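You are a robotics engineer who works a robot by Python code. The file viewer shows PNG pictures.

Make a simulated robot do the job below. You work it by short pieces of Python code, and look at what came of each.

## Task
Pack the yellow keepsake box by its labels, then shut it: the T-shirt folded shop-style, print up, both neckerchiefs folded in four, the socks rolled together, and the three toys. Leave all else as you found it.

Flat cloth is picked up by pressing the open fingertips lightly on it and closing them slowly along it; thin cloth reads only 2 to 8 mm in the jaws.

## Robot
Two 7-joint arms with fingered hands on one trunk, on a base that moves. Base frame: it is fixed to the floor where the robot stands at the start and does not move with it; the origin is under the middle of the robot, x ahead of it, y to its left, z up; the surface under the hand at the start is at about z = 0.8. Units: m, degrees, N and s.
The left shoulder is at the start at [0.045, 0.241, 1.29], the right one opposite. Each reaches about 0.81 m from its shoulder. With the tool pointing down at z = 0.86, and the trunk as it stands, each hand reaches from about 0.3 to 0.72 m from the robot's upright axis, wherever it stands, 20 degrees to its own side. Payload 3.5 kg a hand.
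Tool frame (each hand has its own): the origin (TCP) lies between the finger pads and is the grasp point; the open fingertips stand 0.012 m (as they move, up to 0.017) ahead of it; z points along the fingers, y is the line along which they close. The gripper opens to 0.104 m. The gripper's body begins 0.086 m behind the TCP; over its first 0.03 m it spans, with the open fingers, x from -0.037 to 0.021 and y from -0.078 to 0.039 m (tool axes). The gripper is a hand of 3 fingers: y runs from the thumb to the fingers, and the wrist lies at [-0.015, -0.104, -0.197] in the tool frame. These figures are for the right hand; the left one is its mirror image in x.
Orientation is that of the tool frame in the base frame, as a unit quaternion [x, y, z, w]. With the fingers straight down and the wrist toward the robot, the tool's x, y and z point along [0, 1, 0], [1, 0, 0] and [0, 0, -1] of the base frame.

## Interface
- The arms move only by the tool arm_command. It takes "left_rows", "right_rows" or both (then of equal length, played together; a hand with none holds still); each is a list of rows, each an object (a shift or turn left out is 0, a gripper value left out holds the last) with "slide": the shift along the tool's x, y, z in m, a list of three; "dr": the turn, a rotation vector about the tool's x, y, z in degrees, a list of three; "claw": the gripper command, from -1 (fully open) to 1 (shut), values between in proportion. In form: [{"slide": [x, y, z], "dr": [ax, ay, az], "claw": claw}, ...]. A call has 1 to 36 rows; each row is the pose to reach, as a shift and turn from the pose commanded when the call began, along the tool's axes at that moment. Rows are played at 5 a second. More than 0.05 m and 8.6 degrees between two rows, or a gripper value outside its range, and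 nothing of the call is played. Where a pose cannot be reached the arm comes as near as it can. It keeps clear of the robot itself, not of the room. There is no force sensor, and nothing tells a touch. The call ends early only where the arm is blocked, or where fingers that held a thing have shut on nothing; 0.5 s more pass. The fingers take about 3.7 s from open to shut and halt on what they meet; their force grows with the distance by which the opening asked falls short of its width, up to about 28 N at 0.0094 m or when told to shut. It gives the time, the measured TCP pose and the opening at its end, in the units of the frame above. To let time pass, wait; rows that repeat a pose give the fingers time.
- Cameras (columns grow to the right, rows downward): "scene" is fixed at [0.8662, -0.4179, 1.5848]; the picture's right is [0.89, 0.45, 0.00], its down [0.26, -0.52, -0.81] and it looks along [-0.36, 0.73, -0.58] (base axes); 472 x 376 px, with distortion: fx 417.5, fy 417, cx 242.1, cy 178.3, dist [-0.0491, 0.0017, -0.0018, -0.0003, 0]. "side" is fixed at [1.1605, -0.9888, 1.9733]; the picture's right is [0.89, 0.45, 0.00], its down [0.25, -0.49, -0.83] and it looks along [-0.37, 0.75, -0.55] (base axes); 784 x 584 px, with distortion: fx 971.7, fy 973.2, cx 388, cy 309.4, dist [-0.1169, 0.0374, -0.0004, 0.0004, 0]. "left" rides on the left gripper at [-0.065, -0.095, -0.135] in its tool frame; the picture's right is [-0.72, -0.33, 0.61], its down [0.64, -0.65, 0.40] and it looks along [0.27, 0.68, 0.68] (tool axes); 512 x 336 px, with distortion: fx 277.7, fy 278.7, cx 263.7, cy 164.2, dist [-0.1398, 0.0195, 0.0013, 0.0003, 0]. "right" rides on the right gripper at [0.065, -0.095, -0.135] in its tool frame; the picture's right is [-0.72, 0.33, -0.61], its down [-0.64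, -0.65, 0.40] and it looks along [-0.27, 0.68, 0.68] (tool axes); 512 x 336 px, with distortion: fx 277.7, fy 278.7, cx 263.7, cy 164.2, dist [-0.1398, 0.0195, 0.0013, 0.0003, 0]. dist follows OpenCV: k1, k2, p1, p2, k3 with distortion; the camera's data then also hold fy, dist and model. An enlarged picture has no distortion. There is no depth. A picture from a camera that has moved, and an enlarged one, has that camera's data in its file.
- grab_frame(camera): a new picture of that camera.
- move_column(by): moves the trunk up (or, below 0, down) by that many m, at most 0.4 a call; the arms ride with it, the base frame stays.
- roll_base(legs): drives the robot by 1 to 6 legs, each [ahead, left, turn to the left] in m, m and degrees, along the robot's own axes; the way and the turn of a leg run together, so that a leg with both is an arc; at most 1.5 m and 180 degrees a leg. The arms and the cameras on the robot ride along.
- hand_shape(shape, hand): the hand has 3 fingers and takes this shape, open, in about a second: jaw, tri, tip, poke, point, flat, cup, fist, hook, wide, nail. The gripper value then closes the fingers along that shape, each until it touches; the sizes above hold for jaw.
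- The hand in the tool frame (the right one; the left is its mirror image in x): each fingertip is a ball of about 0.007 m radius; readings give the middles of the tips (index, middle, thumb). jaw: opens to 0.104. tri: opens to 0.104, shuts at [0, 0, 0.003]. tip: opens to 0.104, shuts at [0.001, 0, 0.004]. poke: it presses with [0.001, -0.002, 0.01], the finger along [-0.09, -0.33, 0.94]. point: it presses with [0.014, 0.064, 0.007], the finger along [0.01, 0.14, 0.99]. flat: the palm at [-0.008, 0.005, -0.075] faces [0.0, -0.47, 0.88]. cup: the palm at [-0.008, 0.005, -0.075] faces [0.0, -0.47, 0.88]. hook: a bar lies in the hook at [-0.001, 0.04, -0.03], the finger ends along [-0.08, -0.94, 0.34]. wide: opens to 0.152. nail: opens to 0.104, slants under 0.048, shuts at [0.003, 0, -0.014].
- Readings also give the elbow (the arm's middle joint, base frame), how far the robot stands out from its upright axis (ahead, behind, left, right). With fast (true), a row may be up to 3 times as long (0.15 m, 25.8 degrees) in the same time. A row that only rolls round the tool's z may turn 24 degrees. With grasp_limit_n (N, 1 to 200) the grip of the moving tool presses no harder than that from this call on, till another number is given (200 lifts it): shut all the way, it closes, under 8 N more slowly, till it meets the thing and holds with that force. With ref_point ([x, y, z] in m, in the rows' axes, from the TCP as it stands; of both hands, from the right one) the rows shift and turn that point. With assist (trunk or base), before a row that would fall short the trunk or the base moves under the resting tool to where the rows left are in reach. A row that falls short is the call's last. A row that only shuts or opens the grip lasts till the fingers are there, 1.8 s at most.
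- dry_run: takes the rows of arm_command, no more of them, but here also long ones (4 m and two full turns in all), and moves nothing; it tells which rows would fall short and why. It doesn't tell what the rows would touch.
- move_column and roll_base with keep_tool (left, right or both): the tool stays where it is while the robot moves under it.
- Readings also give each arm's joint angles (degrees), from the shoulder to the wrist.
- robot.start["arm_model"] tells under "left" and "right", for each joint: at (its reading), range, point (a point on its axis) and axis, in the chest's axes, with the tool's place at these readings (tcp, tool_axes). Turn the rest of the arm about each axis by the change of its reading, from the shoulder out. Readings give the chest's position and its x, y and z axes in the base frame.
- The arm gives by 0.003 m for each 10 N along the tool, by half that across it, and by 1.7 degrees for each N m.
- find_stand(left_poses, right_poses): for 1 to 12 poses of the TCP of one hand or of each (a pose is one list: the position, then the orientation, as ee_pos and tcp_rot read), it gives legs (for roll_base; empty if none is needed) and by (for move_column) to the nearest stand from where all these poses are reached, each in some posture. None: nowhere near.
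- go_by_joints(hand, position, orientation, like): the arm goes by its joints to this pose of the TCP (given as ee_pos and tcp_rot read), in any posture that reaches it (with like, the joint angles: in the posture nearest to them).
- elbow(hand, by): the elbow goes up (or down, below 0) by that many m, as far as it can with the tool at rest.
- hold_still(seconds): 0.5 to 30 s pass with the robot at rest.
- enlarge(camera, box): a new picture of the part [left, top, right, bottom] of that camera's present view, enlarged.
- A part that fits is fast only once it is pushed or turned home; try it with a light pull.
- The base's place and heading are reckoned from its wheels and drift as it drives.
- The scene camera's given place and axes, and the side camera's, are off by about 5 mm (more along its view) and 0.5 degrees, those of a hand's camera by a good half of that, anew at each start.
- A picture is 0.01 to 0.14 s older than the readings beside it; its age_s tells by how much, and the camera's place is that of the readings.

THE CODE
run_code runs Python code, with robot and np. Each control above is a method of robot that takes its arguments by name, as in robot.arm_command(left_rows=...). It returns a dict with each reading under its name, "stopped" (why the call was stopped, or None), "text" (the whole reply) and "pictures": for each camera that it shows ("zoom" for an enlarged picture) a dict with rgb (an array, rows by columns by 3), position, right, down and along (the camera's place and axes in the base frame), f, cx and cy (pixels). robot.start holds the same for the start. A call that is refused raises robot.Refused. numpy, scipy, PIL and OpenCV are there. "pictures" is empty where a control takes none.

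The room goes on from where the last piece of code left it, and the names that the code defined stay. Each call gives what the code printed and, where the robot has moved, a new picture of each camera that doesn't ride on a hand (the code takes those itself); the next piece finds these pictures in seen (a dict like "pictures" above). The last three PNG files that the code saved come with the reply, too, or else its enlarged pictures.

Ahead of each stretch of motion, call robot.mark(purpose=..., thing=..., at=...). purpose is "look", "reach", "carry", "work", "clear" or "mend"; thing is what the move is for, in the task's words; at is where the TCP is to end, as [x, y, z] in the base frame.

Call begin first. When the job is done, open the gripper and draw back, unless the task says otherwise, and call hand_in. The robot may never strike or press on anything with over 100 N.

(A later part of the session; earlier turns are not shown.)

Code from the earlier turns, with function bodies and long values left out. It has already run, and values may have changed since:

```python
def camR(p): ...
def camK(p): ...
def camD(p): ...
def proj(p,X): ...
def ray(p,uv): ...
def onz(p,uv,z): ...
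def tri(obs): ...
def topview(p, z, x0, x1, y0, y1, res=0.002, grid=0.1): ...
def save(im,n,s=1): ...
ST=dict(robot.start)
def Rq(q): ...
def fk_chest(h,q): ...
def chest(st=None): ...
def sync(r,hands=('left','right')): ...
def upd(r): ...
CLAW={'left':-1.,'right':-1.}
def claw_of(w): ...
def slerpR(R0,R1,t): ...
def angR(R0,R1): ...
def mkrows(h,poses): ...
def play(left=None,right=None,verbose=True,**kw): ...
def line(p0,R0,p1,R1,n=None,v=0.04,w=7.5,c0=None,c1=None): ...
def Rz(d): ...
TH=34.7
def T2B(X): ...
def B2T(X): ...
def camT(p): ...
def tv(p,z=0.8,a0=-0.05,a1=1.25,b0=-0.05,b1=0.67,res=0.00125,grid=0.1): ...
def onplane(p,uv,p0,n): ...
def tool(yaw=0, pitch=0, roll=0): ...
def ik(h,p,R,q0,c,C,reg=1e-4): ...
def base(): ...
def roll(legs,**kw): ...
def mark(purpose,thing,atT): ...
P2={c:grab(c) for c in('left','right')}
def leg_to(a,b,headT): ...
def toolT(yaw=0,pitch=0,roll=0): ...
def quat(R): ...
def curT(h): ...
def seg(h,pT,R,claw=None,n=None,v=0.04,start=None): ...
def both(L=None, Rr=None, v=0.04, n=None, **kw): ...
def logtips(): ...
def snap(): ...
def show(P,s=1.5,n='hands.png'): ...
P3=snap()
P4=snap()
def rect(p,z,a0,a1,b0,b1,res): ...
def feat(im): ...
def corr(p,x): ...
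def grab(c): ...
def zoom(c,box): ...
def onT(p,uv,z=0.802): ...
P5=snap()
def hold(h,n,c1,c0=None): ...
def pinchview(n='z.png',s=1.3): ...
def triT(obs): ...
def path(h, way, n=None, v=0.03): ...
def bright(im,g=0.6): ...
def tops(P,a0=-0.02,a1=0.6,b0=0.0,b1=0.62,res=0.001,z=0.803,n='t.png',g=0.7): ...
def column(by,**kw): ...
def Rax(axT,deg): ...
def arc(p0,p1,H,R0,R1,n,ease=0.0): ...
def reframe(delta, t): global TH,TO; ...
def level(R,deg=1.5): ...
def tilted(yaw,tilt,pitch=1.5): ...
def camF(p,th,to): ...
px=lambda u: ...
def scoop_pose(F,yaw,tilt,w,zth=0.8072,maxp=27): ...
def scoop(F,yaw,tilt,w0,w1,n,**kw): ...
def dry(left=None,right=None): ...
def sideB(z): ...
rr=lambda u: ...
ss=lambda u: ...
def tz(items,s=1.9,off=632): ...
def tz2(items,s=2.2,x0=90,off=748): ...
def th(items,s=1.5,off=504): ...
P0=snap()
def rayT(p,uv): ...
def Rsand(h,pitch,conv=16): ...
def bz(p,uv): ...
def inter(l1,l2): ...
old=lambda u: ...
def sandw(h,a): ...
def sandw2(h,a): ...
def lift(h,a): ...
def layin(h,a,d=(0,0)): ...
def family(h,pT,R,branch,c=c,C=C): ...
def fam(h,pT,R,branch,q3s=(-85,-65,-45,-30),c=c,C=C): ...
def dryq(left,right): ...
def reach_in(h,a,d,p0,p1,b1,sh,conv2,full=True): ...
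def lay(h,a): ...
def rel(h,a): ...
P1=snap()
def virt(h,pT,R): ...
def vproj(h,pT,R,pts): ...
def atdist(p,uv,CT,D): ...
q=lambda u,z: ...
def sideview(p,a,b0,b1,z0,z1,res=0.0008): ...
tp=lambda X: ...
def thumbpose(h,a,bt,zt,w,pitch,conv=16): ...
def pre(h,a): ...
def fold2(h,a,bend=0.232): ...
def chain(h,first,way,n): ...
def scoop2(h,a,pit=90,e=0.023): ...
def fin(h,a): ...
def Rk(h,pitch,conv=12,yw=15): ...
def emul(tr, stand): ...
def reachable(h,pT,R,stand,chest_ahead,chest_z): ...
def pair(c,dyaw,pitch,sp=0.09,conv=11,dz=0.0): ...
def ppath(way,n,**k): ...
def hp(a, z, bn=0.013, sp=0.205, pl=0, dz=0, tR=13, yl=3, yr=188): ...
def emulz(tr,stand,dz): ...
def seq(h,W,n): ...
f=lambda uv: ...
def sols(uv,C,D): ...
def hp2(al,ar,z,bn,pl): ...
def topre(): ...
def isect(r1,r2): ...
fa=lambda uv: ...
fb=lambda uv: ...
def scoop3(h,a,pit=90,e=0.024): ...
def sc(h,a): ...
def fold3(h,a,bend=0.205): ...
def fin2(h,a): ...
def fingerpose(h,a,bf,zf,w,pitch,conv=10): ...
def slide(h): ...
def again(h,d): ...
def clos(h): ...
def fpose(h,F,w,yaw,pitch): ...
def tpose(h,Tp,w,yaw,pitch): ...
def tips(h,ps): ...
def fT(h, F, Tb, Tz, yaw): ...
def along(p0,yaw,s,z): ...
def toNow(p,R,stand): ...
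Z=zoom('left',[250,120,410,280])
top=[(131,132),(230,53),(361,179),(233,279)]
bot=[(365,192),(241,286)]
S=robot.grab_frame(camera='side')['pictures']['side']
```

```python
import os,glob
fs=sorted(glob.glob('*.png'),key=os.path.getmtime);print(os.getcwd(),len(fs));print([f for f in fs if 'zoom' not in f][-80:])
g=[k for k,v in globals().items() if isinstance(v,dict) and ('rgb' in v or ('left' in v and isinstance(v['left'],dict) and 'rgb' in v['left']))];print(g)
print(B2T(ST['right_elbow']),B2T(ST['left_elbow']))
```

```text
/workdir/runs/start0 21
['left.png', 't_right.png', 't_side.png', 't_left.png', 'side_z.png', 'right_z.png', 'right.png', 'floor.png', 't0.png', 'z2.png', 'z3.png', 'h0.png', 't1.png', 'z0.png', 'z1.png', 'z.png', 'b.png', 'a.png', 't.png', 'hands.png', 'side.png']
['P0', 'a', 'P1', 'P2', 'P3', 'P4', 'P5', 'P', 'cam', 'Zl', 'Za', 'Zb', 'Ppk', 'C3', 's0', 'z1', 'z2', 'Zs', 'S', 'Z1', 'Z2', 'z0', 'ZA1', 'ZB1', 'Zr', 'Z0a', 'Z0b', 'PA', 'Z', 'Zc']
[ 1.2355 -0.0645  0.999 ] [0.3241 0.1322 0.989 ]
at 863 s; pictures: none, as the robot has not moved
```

View /workdir/runs/start0/floor.png

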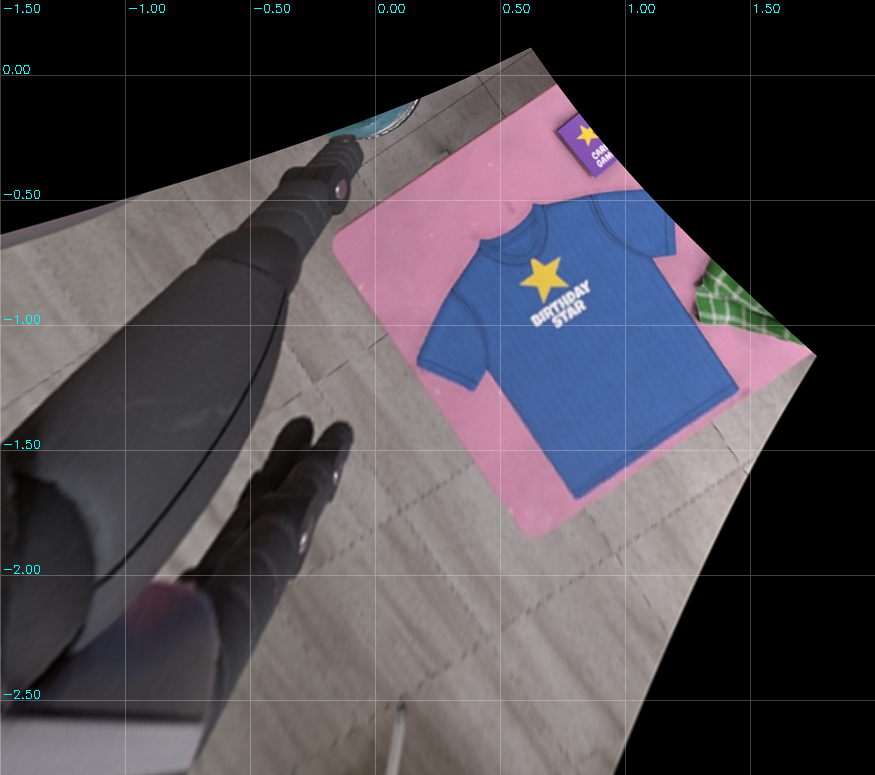

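```python
ims=[np.vstack([Q['left']['rgb'],Q['right']['rgb']]) for Q in (P0,P1,P2,P3,P4,P5)]
save(np.vstack([np.hstack(ims[:3]),np.hstack(ims[3:])]),'a.png',1.0)
```

```text
at 863 s; pictures: a.png
```

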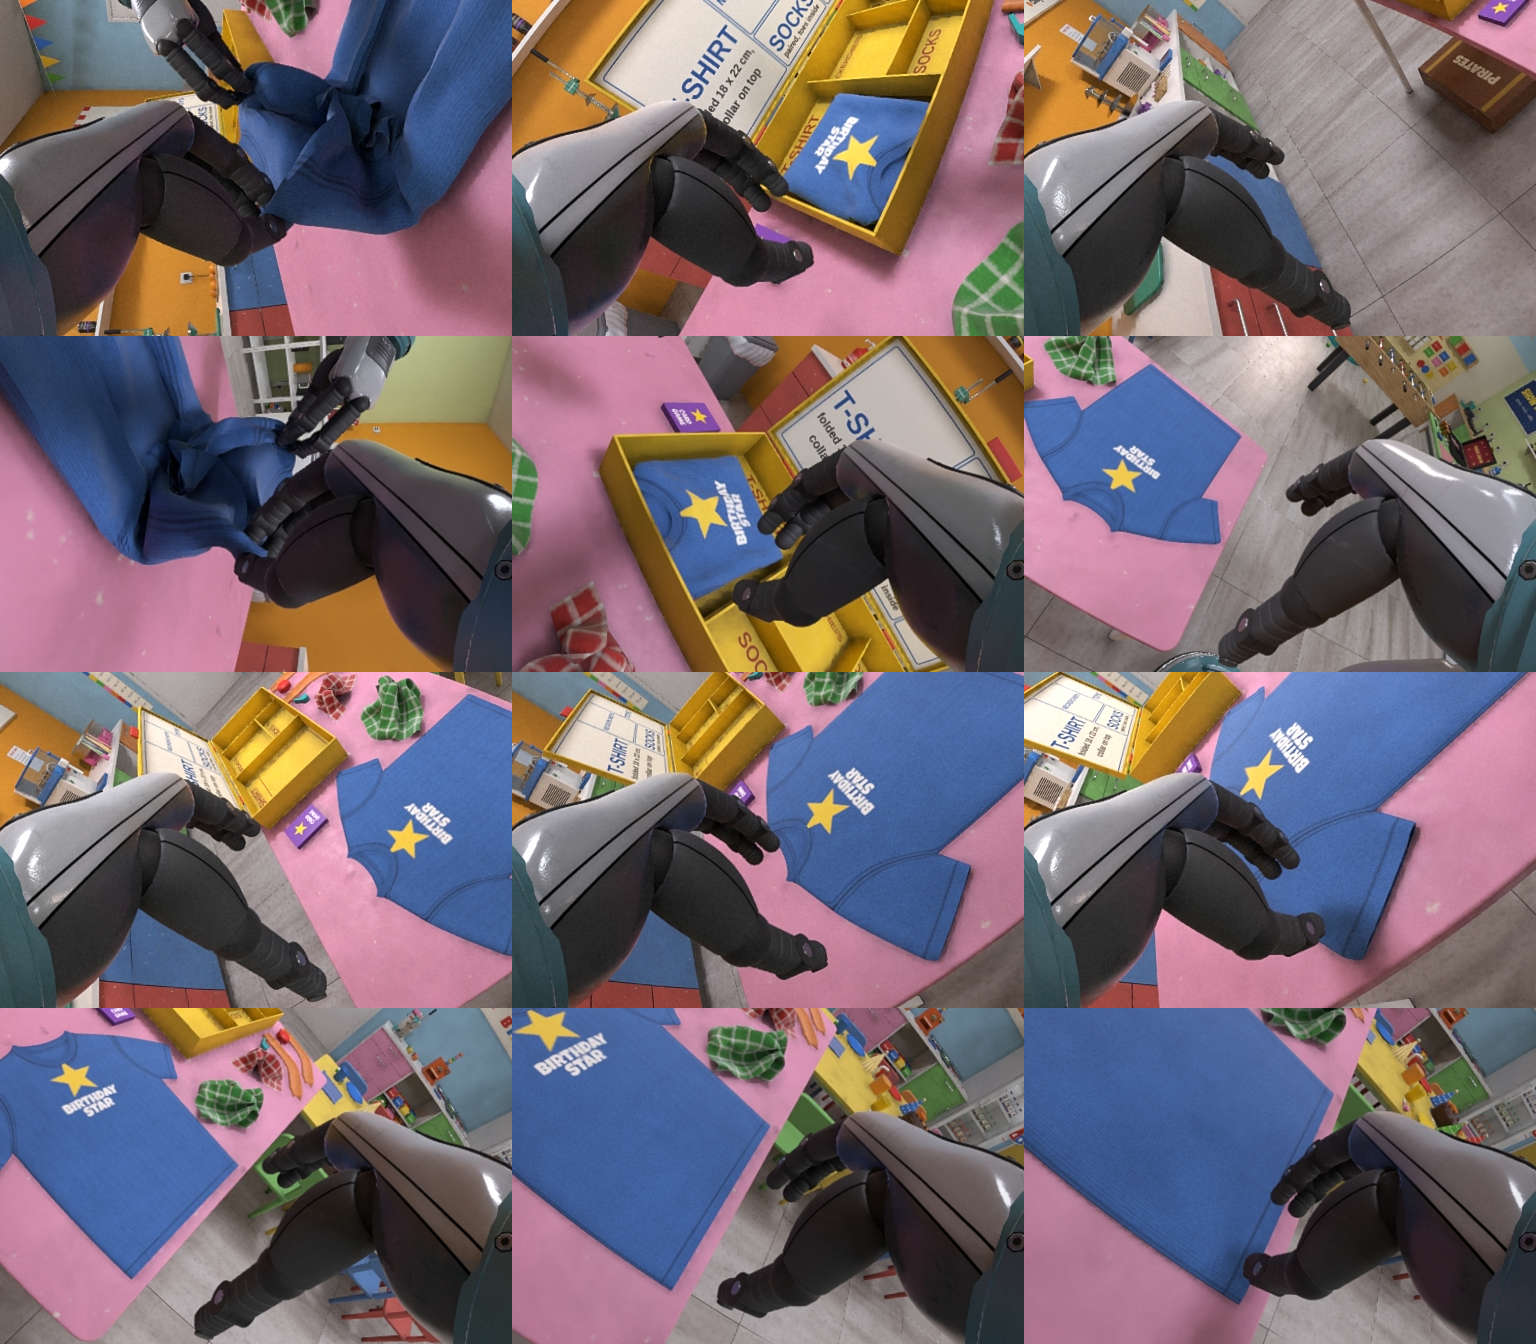

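```python
Zr=zoom('right',[70,80,310,300])
```

```text
at 863 s; pictures: 1323_zoom.png
```

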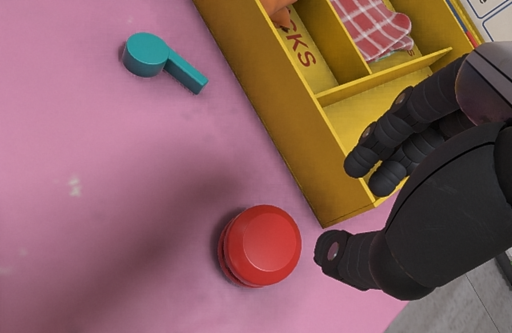

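```python
print(Zr['rgb'].shape)
f=lambda u,z:np.ravel(onT(Zr,u,z)).round(4)
print('yoyo top',f((268,240),0.828),[f(u,0.828) for u in((243,241),(294,239),(268,212),(268,270))])
print('yoyo rim',[f(u,0.823) for u in((226,243),(301,243),(263,205),(263,284))])
print('whistle',f((146,49),0.818),f((204,82),0.818),f((204,82),0.815))
print('wall foot',f((323,228),0.80),f((195,5),0.80),'rim',f((376,208),0.872),f((256,2),0.872))
print('divider',f((317,96),0.857),f((453,48),0.857))
```

```text
(333, 512, 3)
yoyo top [1.0895 0.2576 0.828 ] [array([1.0806, 0.2421, 0.828 ]), array([1.0996, 0.2753, 0.828 ]), array([1.0727, 0.2682, 0.828 ]), array([1.1064, 0.247 , 0.828 ])]
yoyo rim [array([1.0758, 0.2338, 0.823 ]), array([1.1057, 0.2815, 0.823 ]), array([1.0664, 0.2703, 0.823 ]), array([1.1126, 0.2415, 0.823 ])]
whistle [0.9237 0.2547 0.818 ] [0.9597 0.2818 0.818 ] [0.9584 0.2835 0.815 ]
wall foot [1.1099 0.3203 0.8   ] [0.8787 0.3226 0.8   ] rim [1.1116 0.321  0.872 ] [0.9291 0.323  0.872 ]
divider [1.0118 0.3415 0.857 ] [1.0149 0.5947 0.857 ]
at 863 s; pictures: none, as the robot has not moved
```

```python
RL=tilted(94.3,-14,0);RR=toolT(130,6,0)
mark('reach','card game and yo-yo',(0.4995,0.527,0.812))
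r=robot.hand_shape(shape='wide',hand='left');upd(r);CLAW['left']=-1.0;print(r['left_gripper_width'],r['left_fingertips'],r['stopped'])
cw=lambda w:float(1-2*w/0.152)
L=path('left',[((0.491,0.527,0.845),RL,cw(0.118))],n=[7])
Rr=path('right',[((1.090,0.254,0.875),RR,claw_of(0.071))],n=[7])
if dry(L,Rr):
    play(L,Rr);print(ST['left_fingertips'],ST['right_fingertips']);P=snap();show(P)
```

```text
0.1498 [[-0.0063, 0.0797, -0.0117], [0.0109, 0.0824, -0.0122], [-0.0016, -0.0829, -0.014]] None
left err mm [ 0.2 -0.2 -0.6] ang 0.4 w 0.1199 q [59.1, 42.9, -24.5, 72.5, 45.8, -68.4, 28.1]
right err mm [ 0.7 -0.3 -0.2] ang 0.2 w 0.0714 q [53.3, 48.7, -29.0, 101.4, 79.0, -73.3, -23.1]
[[-0.0063, 0.0642, -0.0002], [0.0114, 0.0658, 0.0003], [0.0002, -0.0692, -0.0024]] [[0.0057, 0.043, 0.0042], [-0.0121, 0.0418, 0.0046], [-0.001, -0.0425, 0.0026]]
at 866 s; pictures: scene, side, hands.png
```

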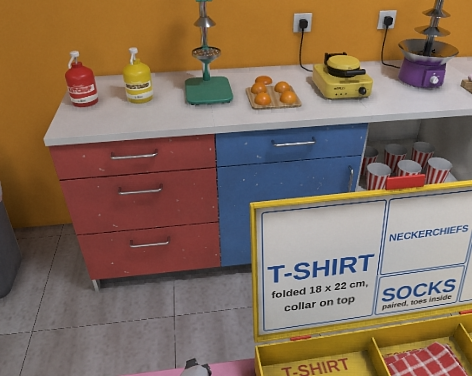

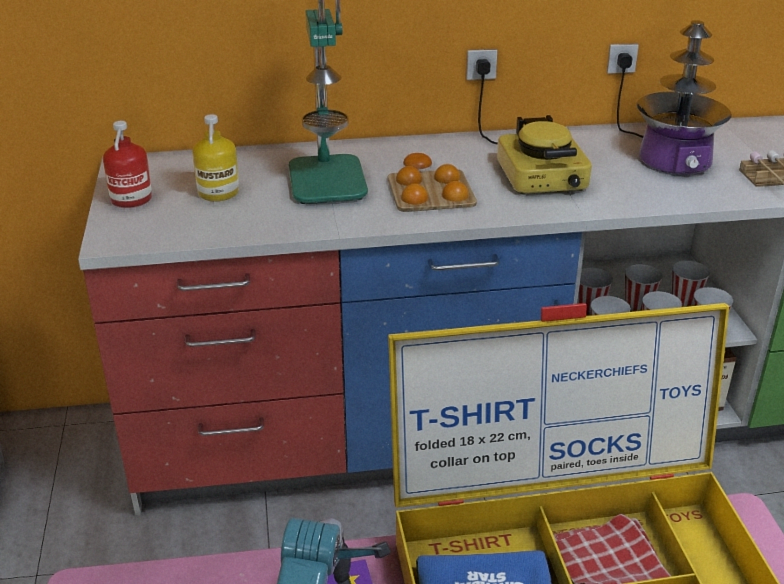

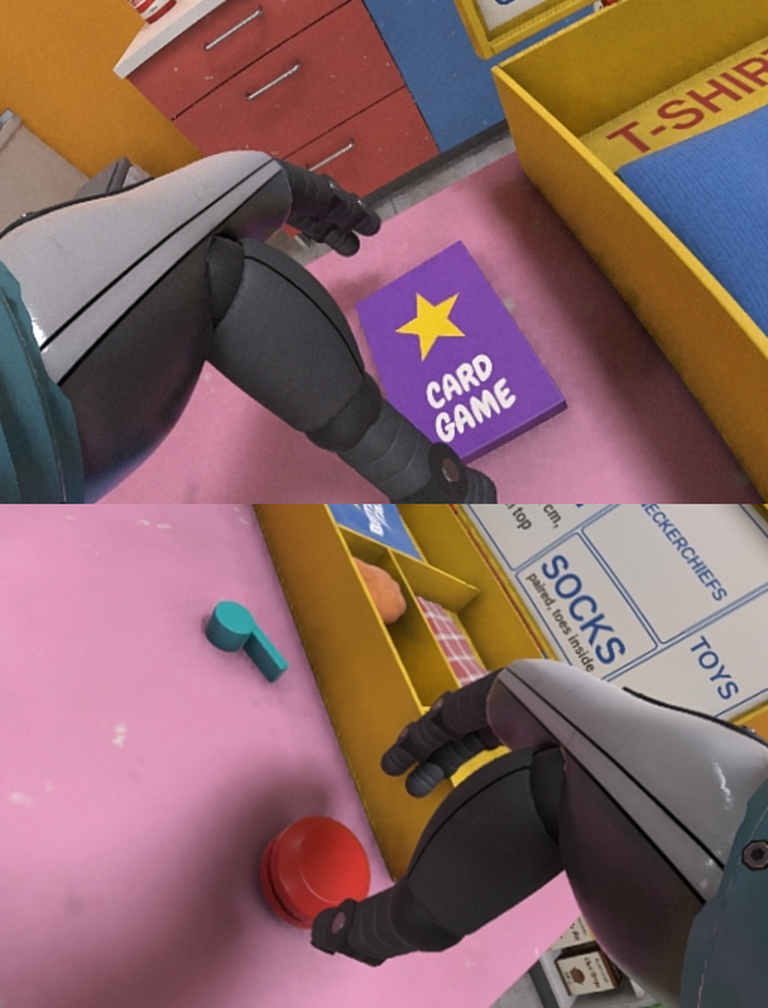

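```python
mark('reach','card game and yo-yo',(0.5,0.528,0.8133))
L=path('left',[((0.500,0.528,0.8133),RL)],n=[6])
Rr=path('right',[((1.0888,0.2555,0.8175),RR)],n=[6])
if dry(L,Rr):
    r=play(L,Rr)
    if not r['stopped']:
        r=play(hold('left',6,cw(0.07)),hold('right',6,claw_of(0.03)),grasp_limit_n=9)
        print(ST['left_fingertips'],ST['right_fingertips']);P=snap();show(P)
```

```text
left err mm [ 0.3 -0.  -0.5] ang 0.4 w 0.1184 q [56.9, 40.9, -25.1, 70.5, 44.0, -64.5, 28.2]
right err mm [ 0.4 -0.4 -0.5] ang 0.2 w 0.0718 q [47.4, 47.1, -30.5, 98.3, 76.2, -67.0, -27.9]
left err mm [-0.  -0.1  0.9] ang 0.3 w 0.0966 q [57.0, 41.0, -25.1, 70.5, 44.0, -64.5, 28.2]
right err mm [ 0.5 -0.5 -0.2] ang 0.2 w 0.0485 q [47.4, 47.1, -30.4, 98.4, 76.2, -67.0, -27.8]
[[-0.0061, 0.0555, 0.0031], [0.0111, 0.0567, 0.0044], [-0.0007, -0.055, 0.0032]] [[0.0067, 0.0304, 0.0037], [-0.0109, 0.0327, 0.0033], [0.0003, -0.0325, 0.0037]]
at 870 s; pictures: scene, side, hands.png
```

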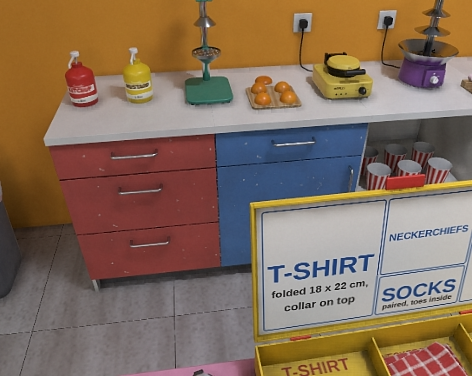

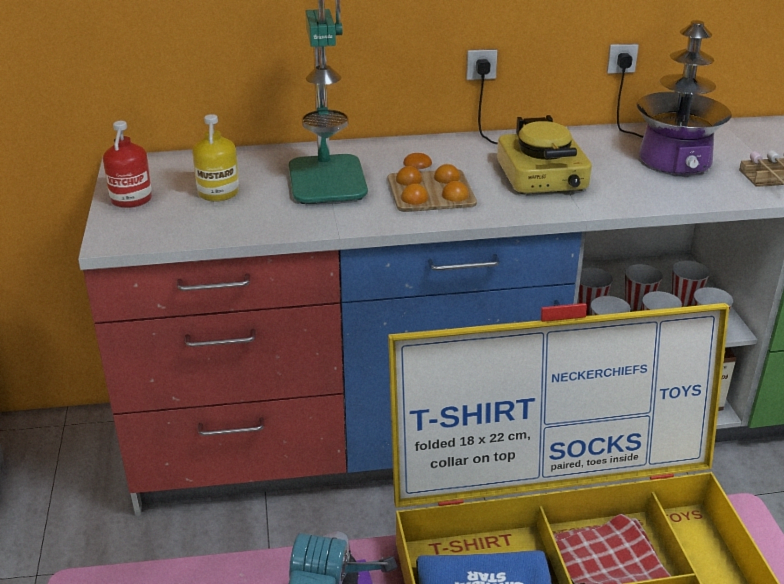

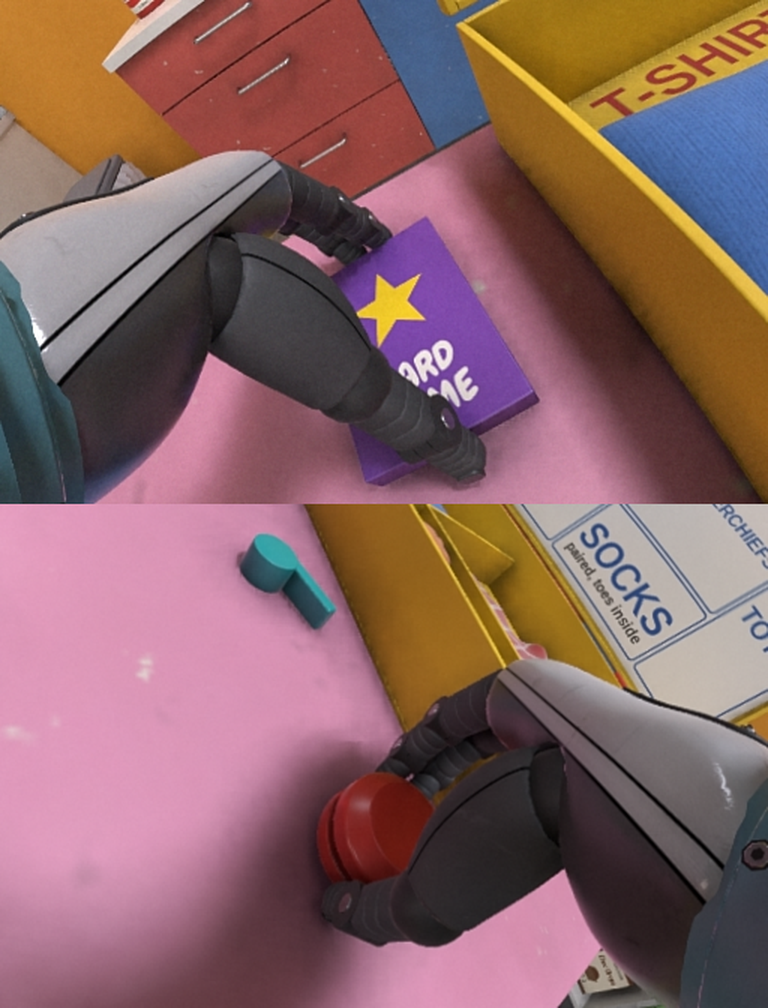

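```python
STAND=(0.726,-0.224,66)
pl,Rl=toNow((1.058,0.413,0.925),tilted(90,-14,0),STAND);print(pl)
mark('carry','card game and yo-yo',pl)
L=path('left',[((0.500,0.528,0.83),RL),((0.50,0.52,0.905),RL)],n=[3,5])
Rr=path('right',[((1.0888,0.2545,0.835),RR),((1.095,0.235,0.905),toolT(120,6,0))],n=[3,5])
L2=chain('left',L,[((0.56,0.50,0.925),tilted(95,-14,0)),(pl,Rl)],n=[2,13])
R2=chain('right',Rr,[((1.11,0.20,0.935),toolT(108,8,0))],n=[15])
E=emul(path('left',[((1.058,0.413,0.925),tilted(90,-14,0)),((1.058,0.413,0.817),tilted(90,-14,0))],n=[1,6]),STAND)
print(dry(L+L2,Rr+R2),dry(L+L2+E,Rr+R2))
if dry(L+L2,Rr+R2):
    r=play(L,Rr);P=snap();show(P)
```

```text
[0.945 0.46  0.925]
True True
left err mm [ 0.1 -0.2 -0.2] ang 0.4 w 0.0966 q [64.1, 43.8, -23.5, 77.6, 46.0, -77.5, 30.7]
right err mm [0.6 0.1 0.2] ang 0.1 w 0.0481 q [51.6, 53.5, -25.7, 111.4, 74.3, -73.7, -7.1]
at 872 s; pictures: scene, side, hands.png
```

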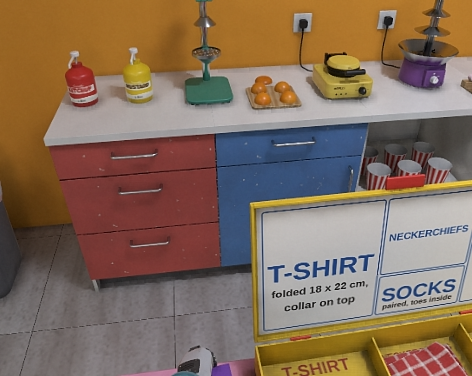

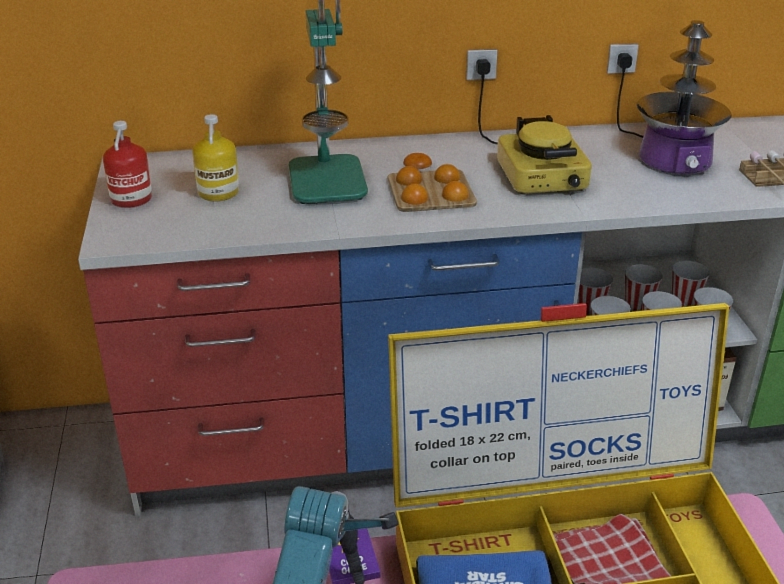

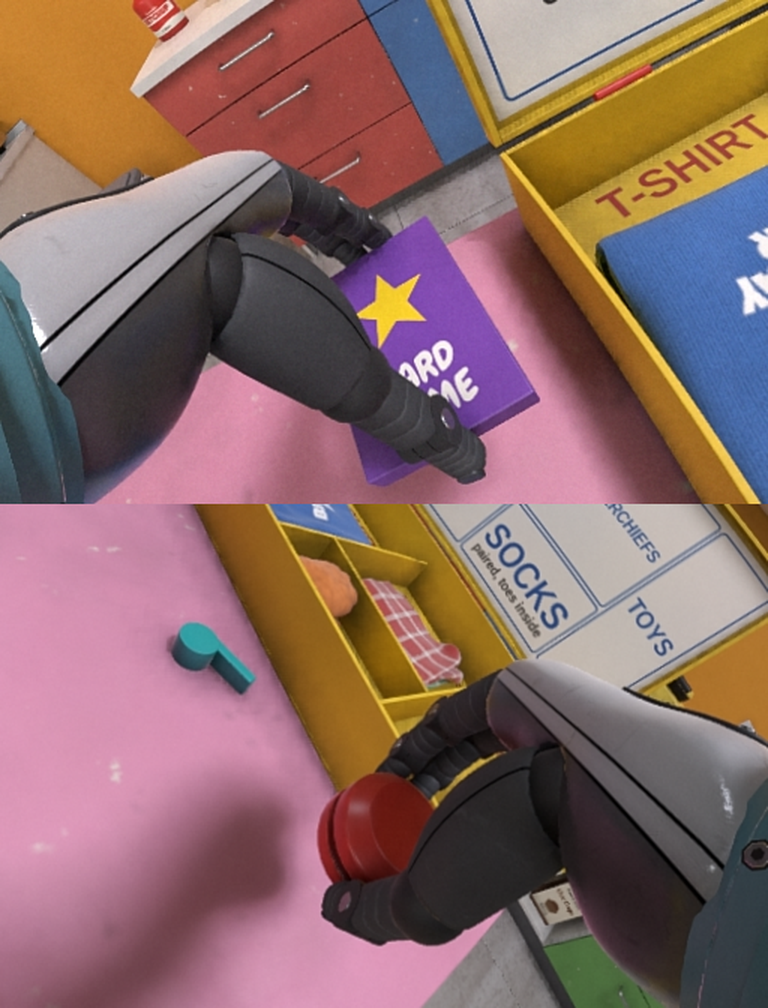

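```python
mark('carry','card game',(1.058,0.413,0.925))
r=play(L2,R2)
if not r['stopped']:
    r=roll([[0,0,66-(base()[1]-TH)]])
    print(curT('left'),curT('right'),ST['left_gripper_width'],ST['right_gripper_width'])
    P=snap();show(P)
```

```text
left err mm [ 0.5  1.1 -0.7] ang 0.2 w 0.0951 q [94.3, -13.8, -62.6, 35.4, 30.5, -74.7, 75.0]
right err mm [-0.1 -0.4  0.1] ang 0.2 w 0.0481 q [44.8, 62.7, -18.1, 123.5, 71.2, -71.8, 10.1]
stopped None base T [ 0.7261 -0.2244] head T 66.1
[1.0622 0.4115 0.9237] [1.1788 0.1259 0.9349] 0.0962 0.0481
at 877 s; pictures: scene, side, hands.png
```

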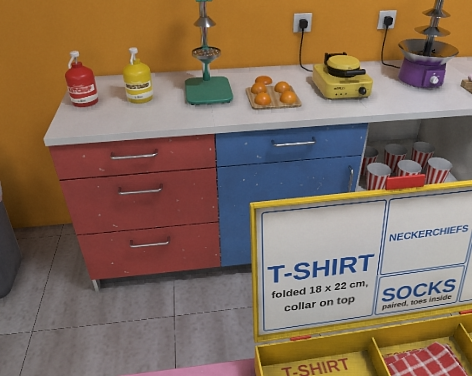

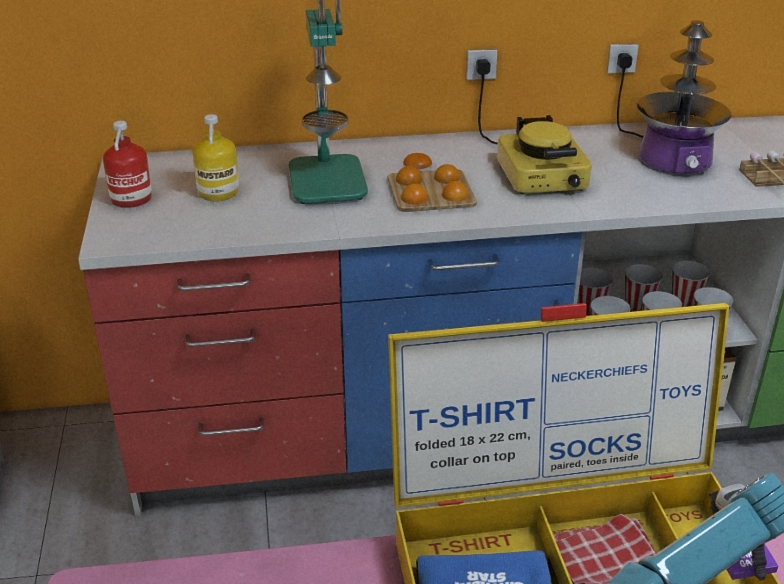

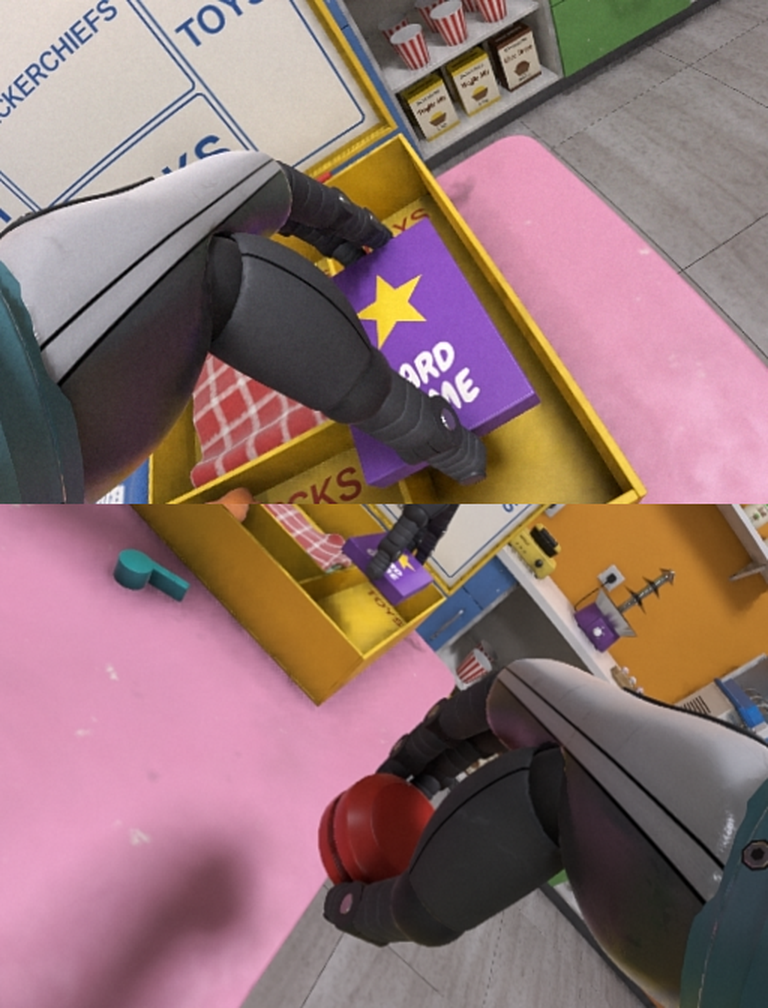

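```python
th([('front right rim corner',(644,496),(363,658))])
g=lambda c,u,z:np.ravel(onT(P[c],(np.array(u)-[0,504*(c=='right')])/1.5,z)).round(4)
print('L rim corners',g('left',(644,496),0.872),g('left',(402,133),0.872))
print('R corner',g('right',(363,658),0.872),g('right',(318,705),0.80))
print('R divider front',g('right',(300,583),0.857))
tops(P,0.9,1.2,0.28,0.66,0.0007,z=0.872)
```

```text
front right rim corner [1.111 0.321 0.872] [0.0009 0.0009]
L rim corners [1.112  0.3213 0.872 ] [1.1178 0.6104 0.872 ]
R corner [1.1102 0.3214 0.872 ] [1.1109 0.3213 0.8   ]
R divider front [1.0159 0.3572 0.857 ]
at 877 s; pictures: t.png
```

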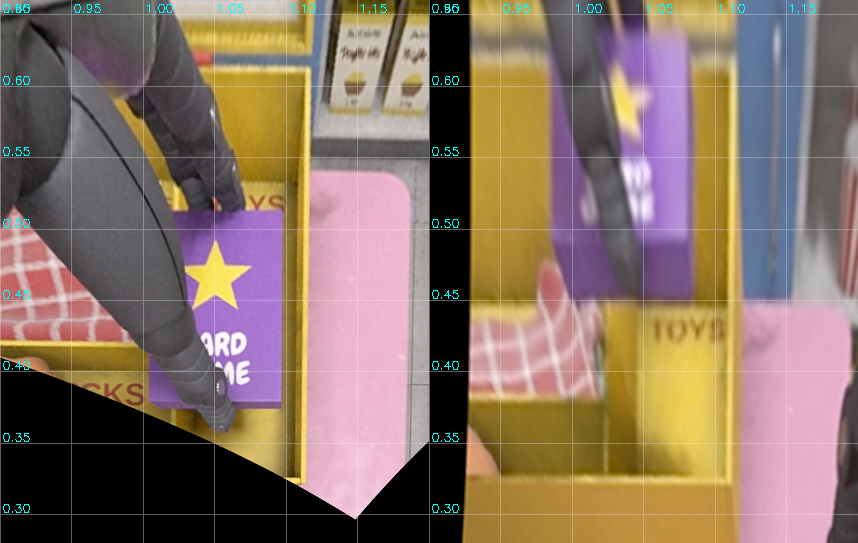

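```python
RL=tilted(89.3,-14,0)
mark('carry','card game',(1.0635,0.413,0.8175))
L=path('left',[((1.0635,0.413,0.875),RL),((1.0635,0.413,0.825),RL),((1.0635,0.413,0.8175),RL)],n=[3,5,2])
if dry(L):
    r=play(L)
    if not r['stopped']:
        print(ST['left_gripper_width'])
        mark('clear','card game',(1.0635,0.413,0.8175))
        r=play(hold('left',3,cw(0.112),c0=cw(0.09)))
        P=snap();show(P)
```

```text
left err mm [-0.1 -0.2  1. ] ang 0.2 w 0.0977 q [89.3, -17.5, -80.8, 22.2, 40.9, -57.8, 79.1]
0.0977
left err mm [-0.1 -0.2  0.2] ang 0.2 w 0.1117 q [89.2, -17.5, -80.9, 22.3, 40.8, -57.8, 79.2]
at 881 s; pictures: scene, side, hands.png
```

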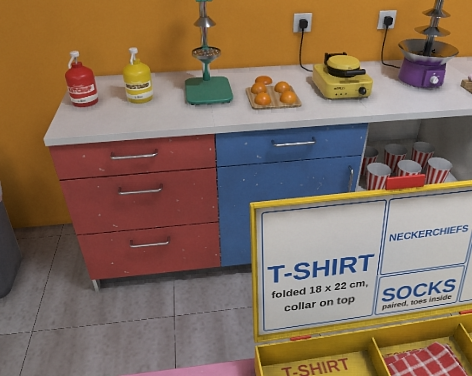

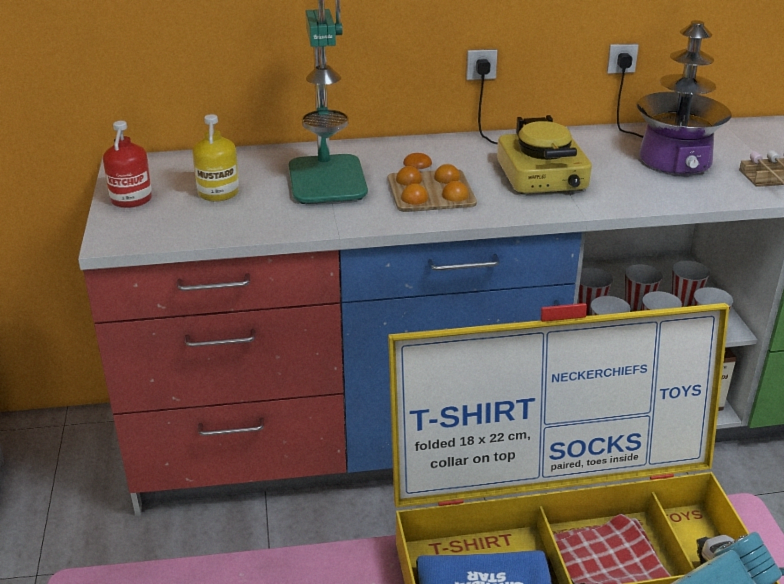

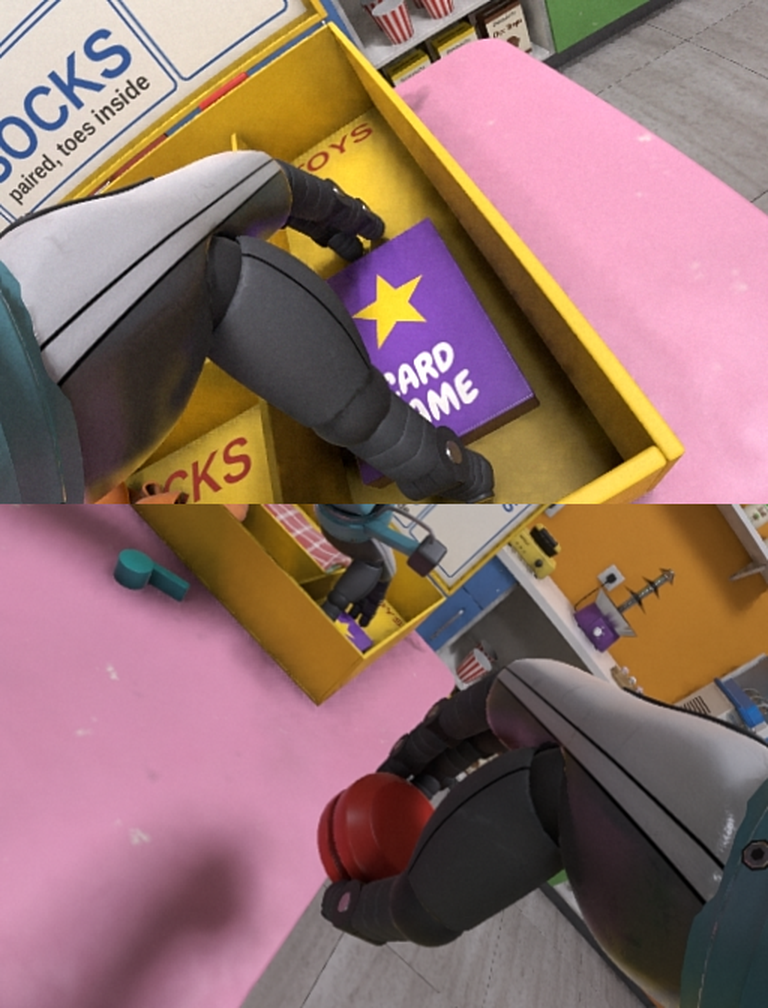

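```python
sp=robot.start['pictures'];save(sp['side']['rgb'],'a.png',1.0)
Zs=zoom('side',[500,280,640,350]);save(Zs['rgb'],'z1.png',1.5)
Zs2=zoom('side',[370,290,750,540]);save(Zs2['rgb'],'z2.png',1.5)
print(robot.start['text'][:1500])
```

```text
clock: 0.0
left_ee_pos: [0.4844, 0.296, 1.1919]
left_tcp_rot: [0.706, 0.708, -0.002, -0.001]
left_gripper_width: 0.1036
left_shape: jaw
left_fingertips: [[-0.0053, 0.0583, 0.0032], [0.0112, 0.0593, 0.0039], [-0.0001, -0.0587, 0.0014]]
left_joint angles: [69.9, 56.3, -38.6, 115.9, 61.7, -98.4, 43.2]
left_elbow: [0.22, 0.482, 1.236]
right_ee_pos: [0.4531, -0.1352, 1.2404]
right_tcp_rot: [0.707, 0.707, 0.0, 0.0]
right_gripper_width: 0.1036
right_shape: jaw
right_fingertips: [[0.0063, 0.0578, 0.003], [-0.0117, 0.0591, 0.0036], [-0.0005, -0.0589, 0.0023]]
right_joint angles: [108.2, 39.6, -76.2, 117.7, -106.0, 97.0, -104.9]
right_elbow: [0.286, -0.411, 1.358]
trunk travel left (down, up): [-0.385, 0.369]
robot x, y, heading: [-0.0004, 0.0006, -0.3]
stands out: [0.56, 0.24, 0.56, 0.48]
chest position: [0.0251, -0.0, 1.291]
chest axes: [[0.9976, 0.0, -0.0695], [0.0, 1.0, 0.0], [0.0695, 0.0, 0.9976]]
at 881 s; pictures: a.png, z1.png, z2.png
```

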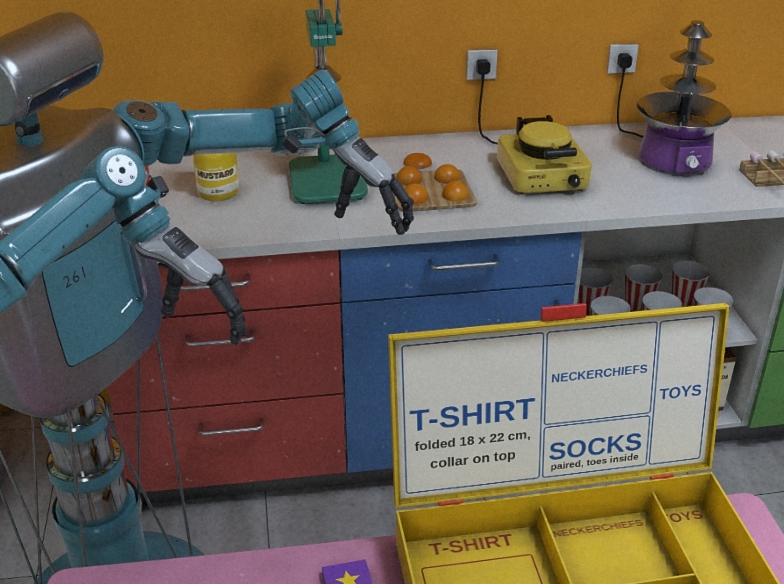

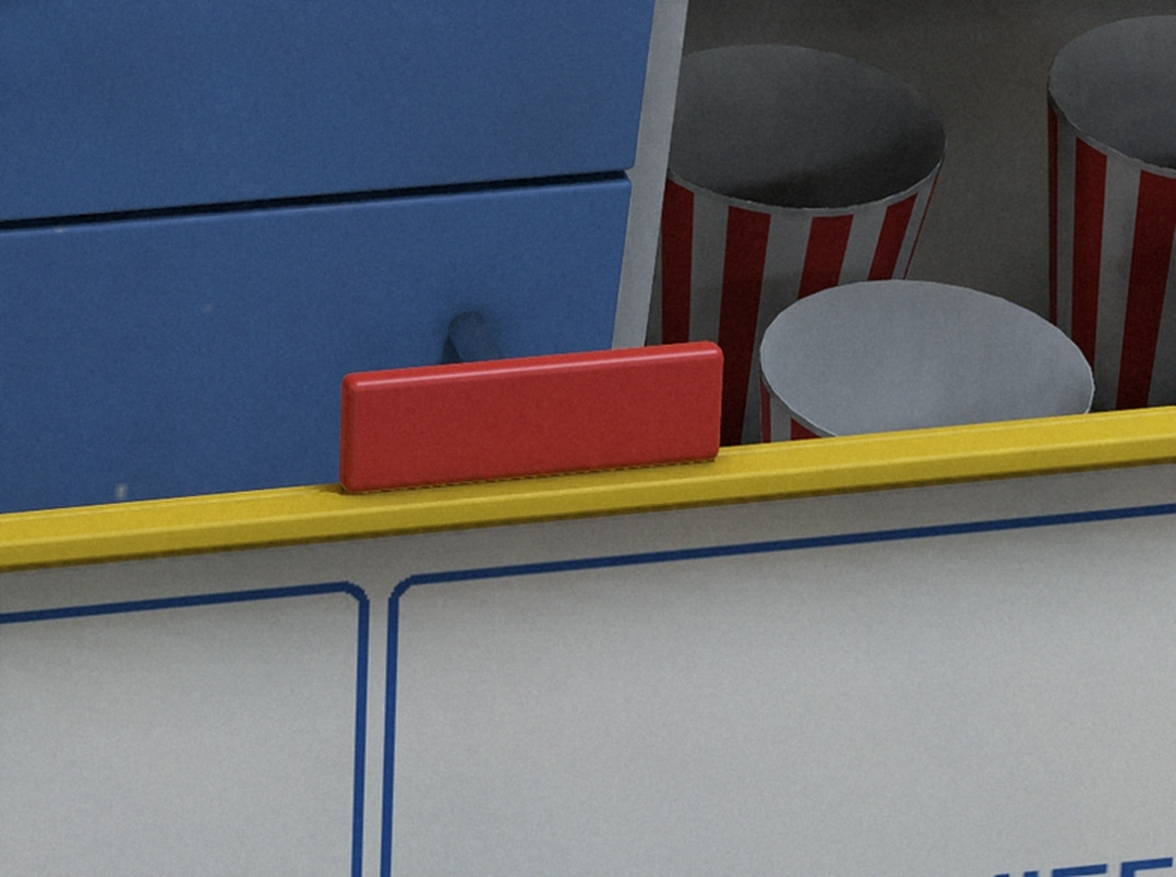

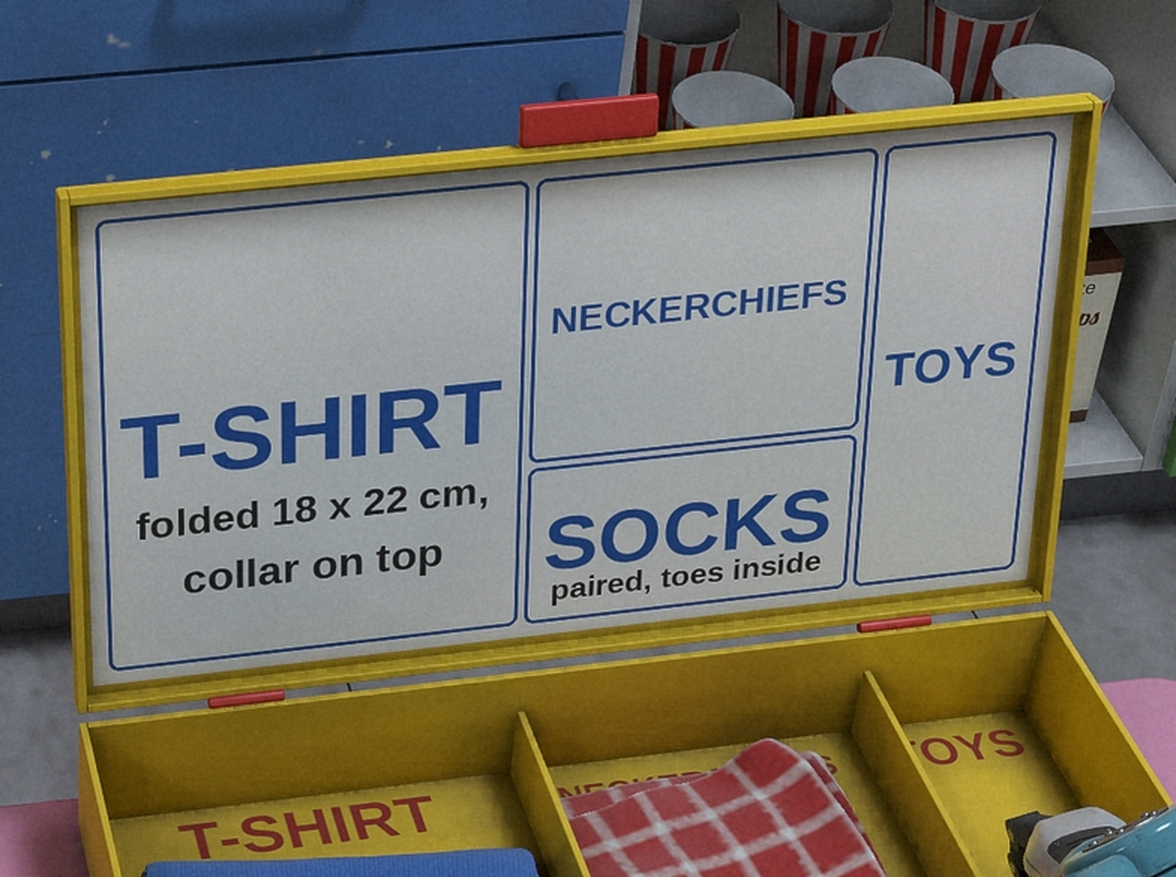

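```python
ST2=(0.726,-0.224,115);DZ=0.09
pts=[(0.85,0.70,1.17),(0.85,0.62,1.19),(0.85,0.40,1.09),(0.85,0.30,0.885),(0.6,0.32,0.87),(1.06,0.56,0.87)]
for pT,yw,pt in (((0.50,0.20,1.05),60,30),((0.50,0.20,1.05),50,28),((0.48,0.18,1.08),50,25),((0.48,0.18,1.08),40,25)):
    print(pT,yw,pt,vproj('left',pT,toolT(yw,pt,0),pts))
def emul2(tr,stand,dz,dahead):
    b,hd=base();d=Rz(hd)@np.array([dahead,0,0])
    return [(t[0]-np.array([0,0,dz])-d,t[1],t[2]) for t in emul(tr,stand)]
def poses(ws): return [(T2B(w[0]),w[1],None) for w in ws]
ws=[((1.15,0.25,0.94),toolT(108,8,0)),((1.063,0.45,0.93),toolT(95,8,0)),((1.063,0.56,0.90),toolT(92,8,0)),((1.063,0.56,0.822),toolT(92,8,0)),((1.063,0.54,0.92),toolT(95,8,0)),
    ((0.926,0.257,0.90),toolT(125,0,0)),((0.926,0.257,0.8125),toolT(125,0,0)),((0.926,0.257,0.90),toolT(125,0,0)),((1.063,0.49,0.90),toolT(92,0,0)),((1.063,0.49,0.817),toolT(92,0,0)),((1.0,0.49,1.0),toolT(92,10,0)),
    ((0.85,0.60,1.22),toolT(90,30,0)),((0.85,0.69,1.19),toolT(90,32,0)),((0.85,0.69,1.16),toolT(90,30,0)),((0.85,0.635,1.18),toolT(90,20,0)),((0.85,0.46,1.14),toolT(90,30,0)),((0.85,0.35,1.03),toolT(90,42,0)),((0.85,0.305,0.885),toolT(90,50,0))]
print([round(float(reachable('right',w[0],w[1],ST2,0.05,1.2)),3) for w in ws])
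for k in (4,11,len(ws)): print(k,dry(None,emul2(poses(ws[:k]),ST2,DZ,-0.03)))
```

```text
(0.5, 0.2, 1.05) 60 30 [[253, 47], [258, 27], [342, 13], [463, 92], [379, 228], [402, 67]]
(0.5, 0.2, 1.05) 50 28 [[219, 71], [224, 51], [307, 35], [421, 103], [359, 234], [360, 86]]
(0.48, 0.18, 1.08) 50 25 [[220, 69], [226, 50], [309, 39], [415, 103], [360, 225], [356, 83]]
(0.48, 0.18, 1.08) 40 25 [[192, 99], [198, 80], [280, 65], [382, 120], [343, 238], [323, 108]]
[0.356, 0.428, 0.531, 0.554, 0.512, 0.274, 0.317, 0.274, 0.487, 0.511, 0.427, 0.493, 0.568, 0.568, 0.547, 0.339, 0.226, 0.309]
4 True
11 True
right hand would fall short: row 17 (row 17: joint 4 at its end (1 is at the shoulder); short by 0.016 m and 1.0 degrees; another posture of the arm reaches the last pose; with assist the robot looks for a place from which the rows are in reach)
18 False
at 881 s; pictures: scene, side
```

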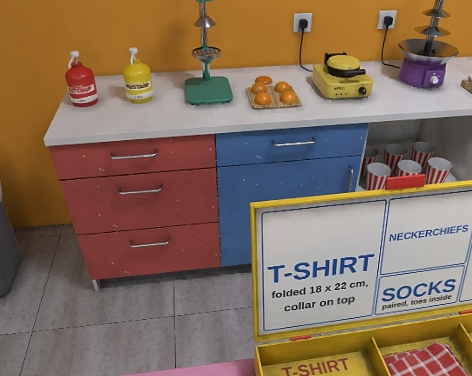

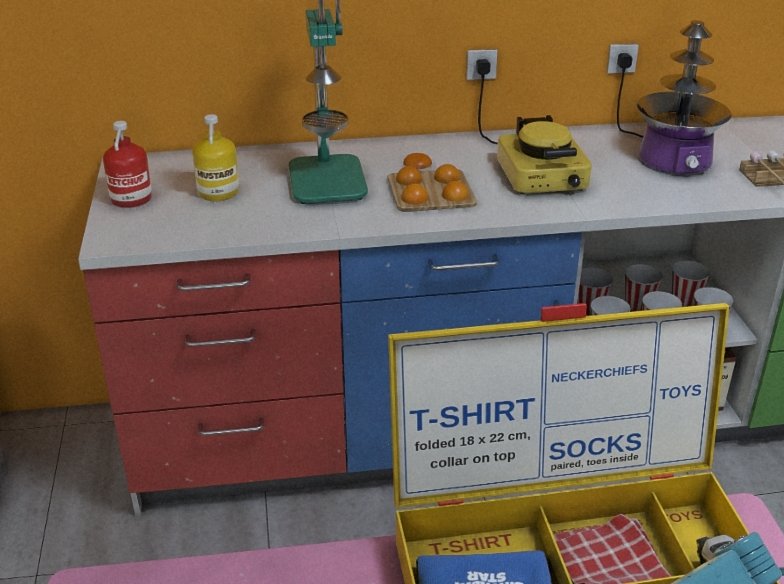

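```python
pv,Rv=toNow((0.50,0.20,0.95),toolT(55,24,0),(0.726,-0.224,117));print(pv)
mark('clear','card game',pv)
L=path('left',[((1.058,0.413,0.85),RL),((1.045,0.41,0.915),RL),((1.02,0.37,0.94),tilted(75,-12,4)),(pv,Rv)],n=[3,3,3,12])
Rr=hold('right',9,CLAW['right']);Rr+=chain('right',Rr,[((1.14,0.23,0.935),toolT(100,8,0))],n=[12])
ws=[((1.14,0.23,0.935),toolT(100,8,0)),((1.063,0.45,0.93),toolT(95,8,0)),((1.063,0.56,0.90),toolT(92,8,0)),((1.063,0.56,0.822),toolT(92,8,0)),((1.063,0.54,0.92),toolT(95,8,0)),
    ((0.926,0.257,0.90),toolT(125,0,0)),((0.926,0.257,0.8125),toolT(125,0,0)),((0.926,0.257,0.90),toolT(125,0,0)),((1.063,0.49,0.90),toolT(92,0,0)),((1.063,0.49,0.817),toolT(92,0,0))]
print(dry(None,emul(poses(ws),(0.726,-0.224,98))),[round(float(reachable('right',w[0],w[1],(0.726,-0.224,98),0.08,1.11)),3) for w in ws])
if dry(L,Rr):
    r=play(L,Rr)
    if not r['stopped']:
        mark('carry','yo-yo',(1.14,0.23,0.935))
        r=roll([[0,0,98-(base()[1]-TH)]],keep_tool='right')
        print(curT('left'),curT('right'),ST['right_gripper_width'],ST['right_joint angles'])
    P=snap();show(P)
```

```text
[0.9126 0.2184 0.95  ]
True [0.3, 0.436, 0.539, 0.549, 0.522, 0.276, 0.294, 0.276, 0.496, 0.505]
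left err mm [ 0.   0.  -0.4] ang 0.2 w 0.1117 q [98.3, 46.2, -89.0, 124.6, 58.9, -33.1, 31.7]
right err mm [ 0.1  0.2 -0.4] ang 0.4 w 0.0477 q [63.1, 41.5, -33.1, 107.7, 59.3, -78.3, 8.8]
stopped None base T [ 0.7241 -0.2279] head T 82.2
[0.7795 0.2539 0.9498] [1.135  0.2339 0.9353] 0.0477 [33.5, 73.2, -9.1, 121.4, 70.3, -65.5, 16.9]
at 889 s; pictures: scene, side, hands.png
```

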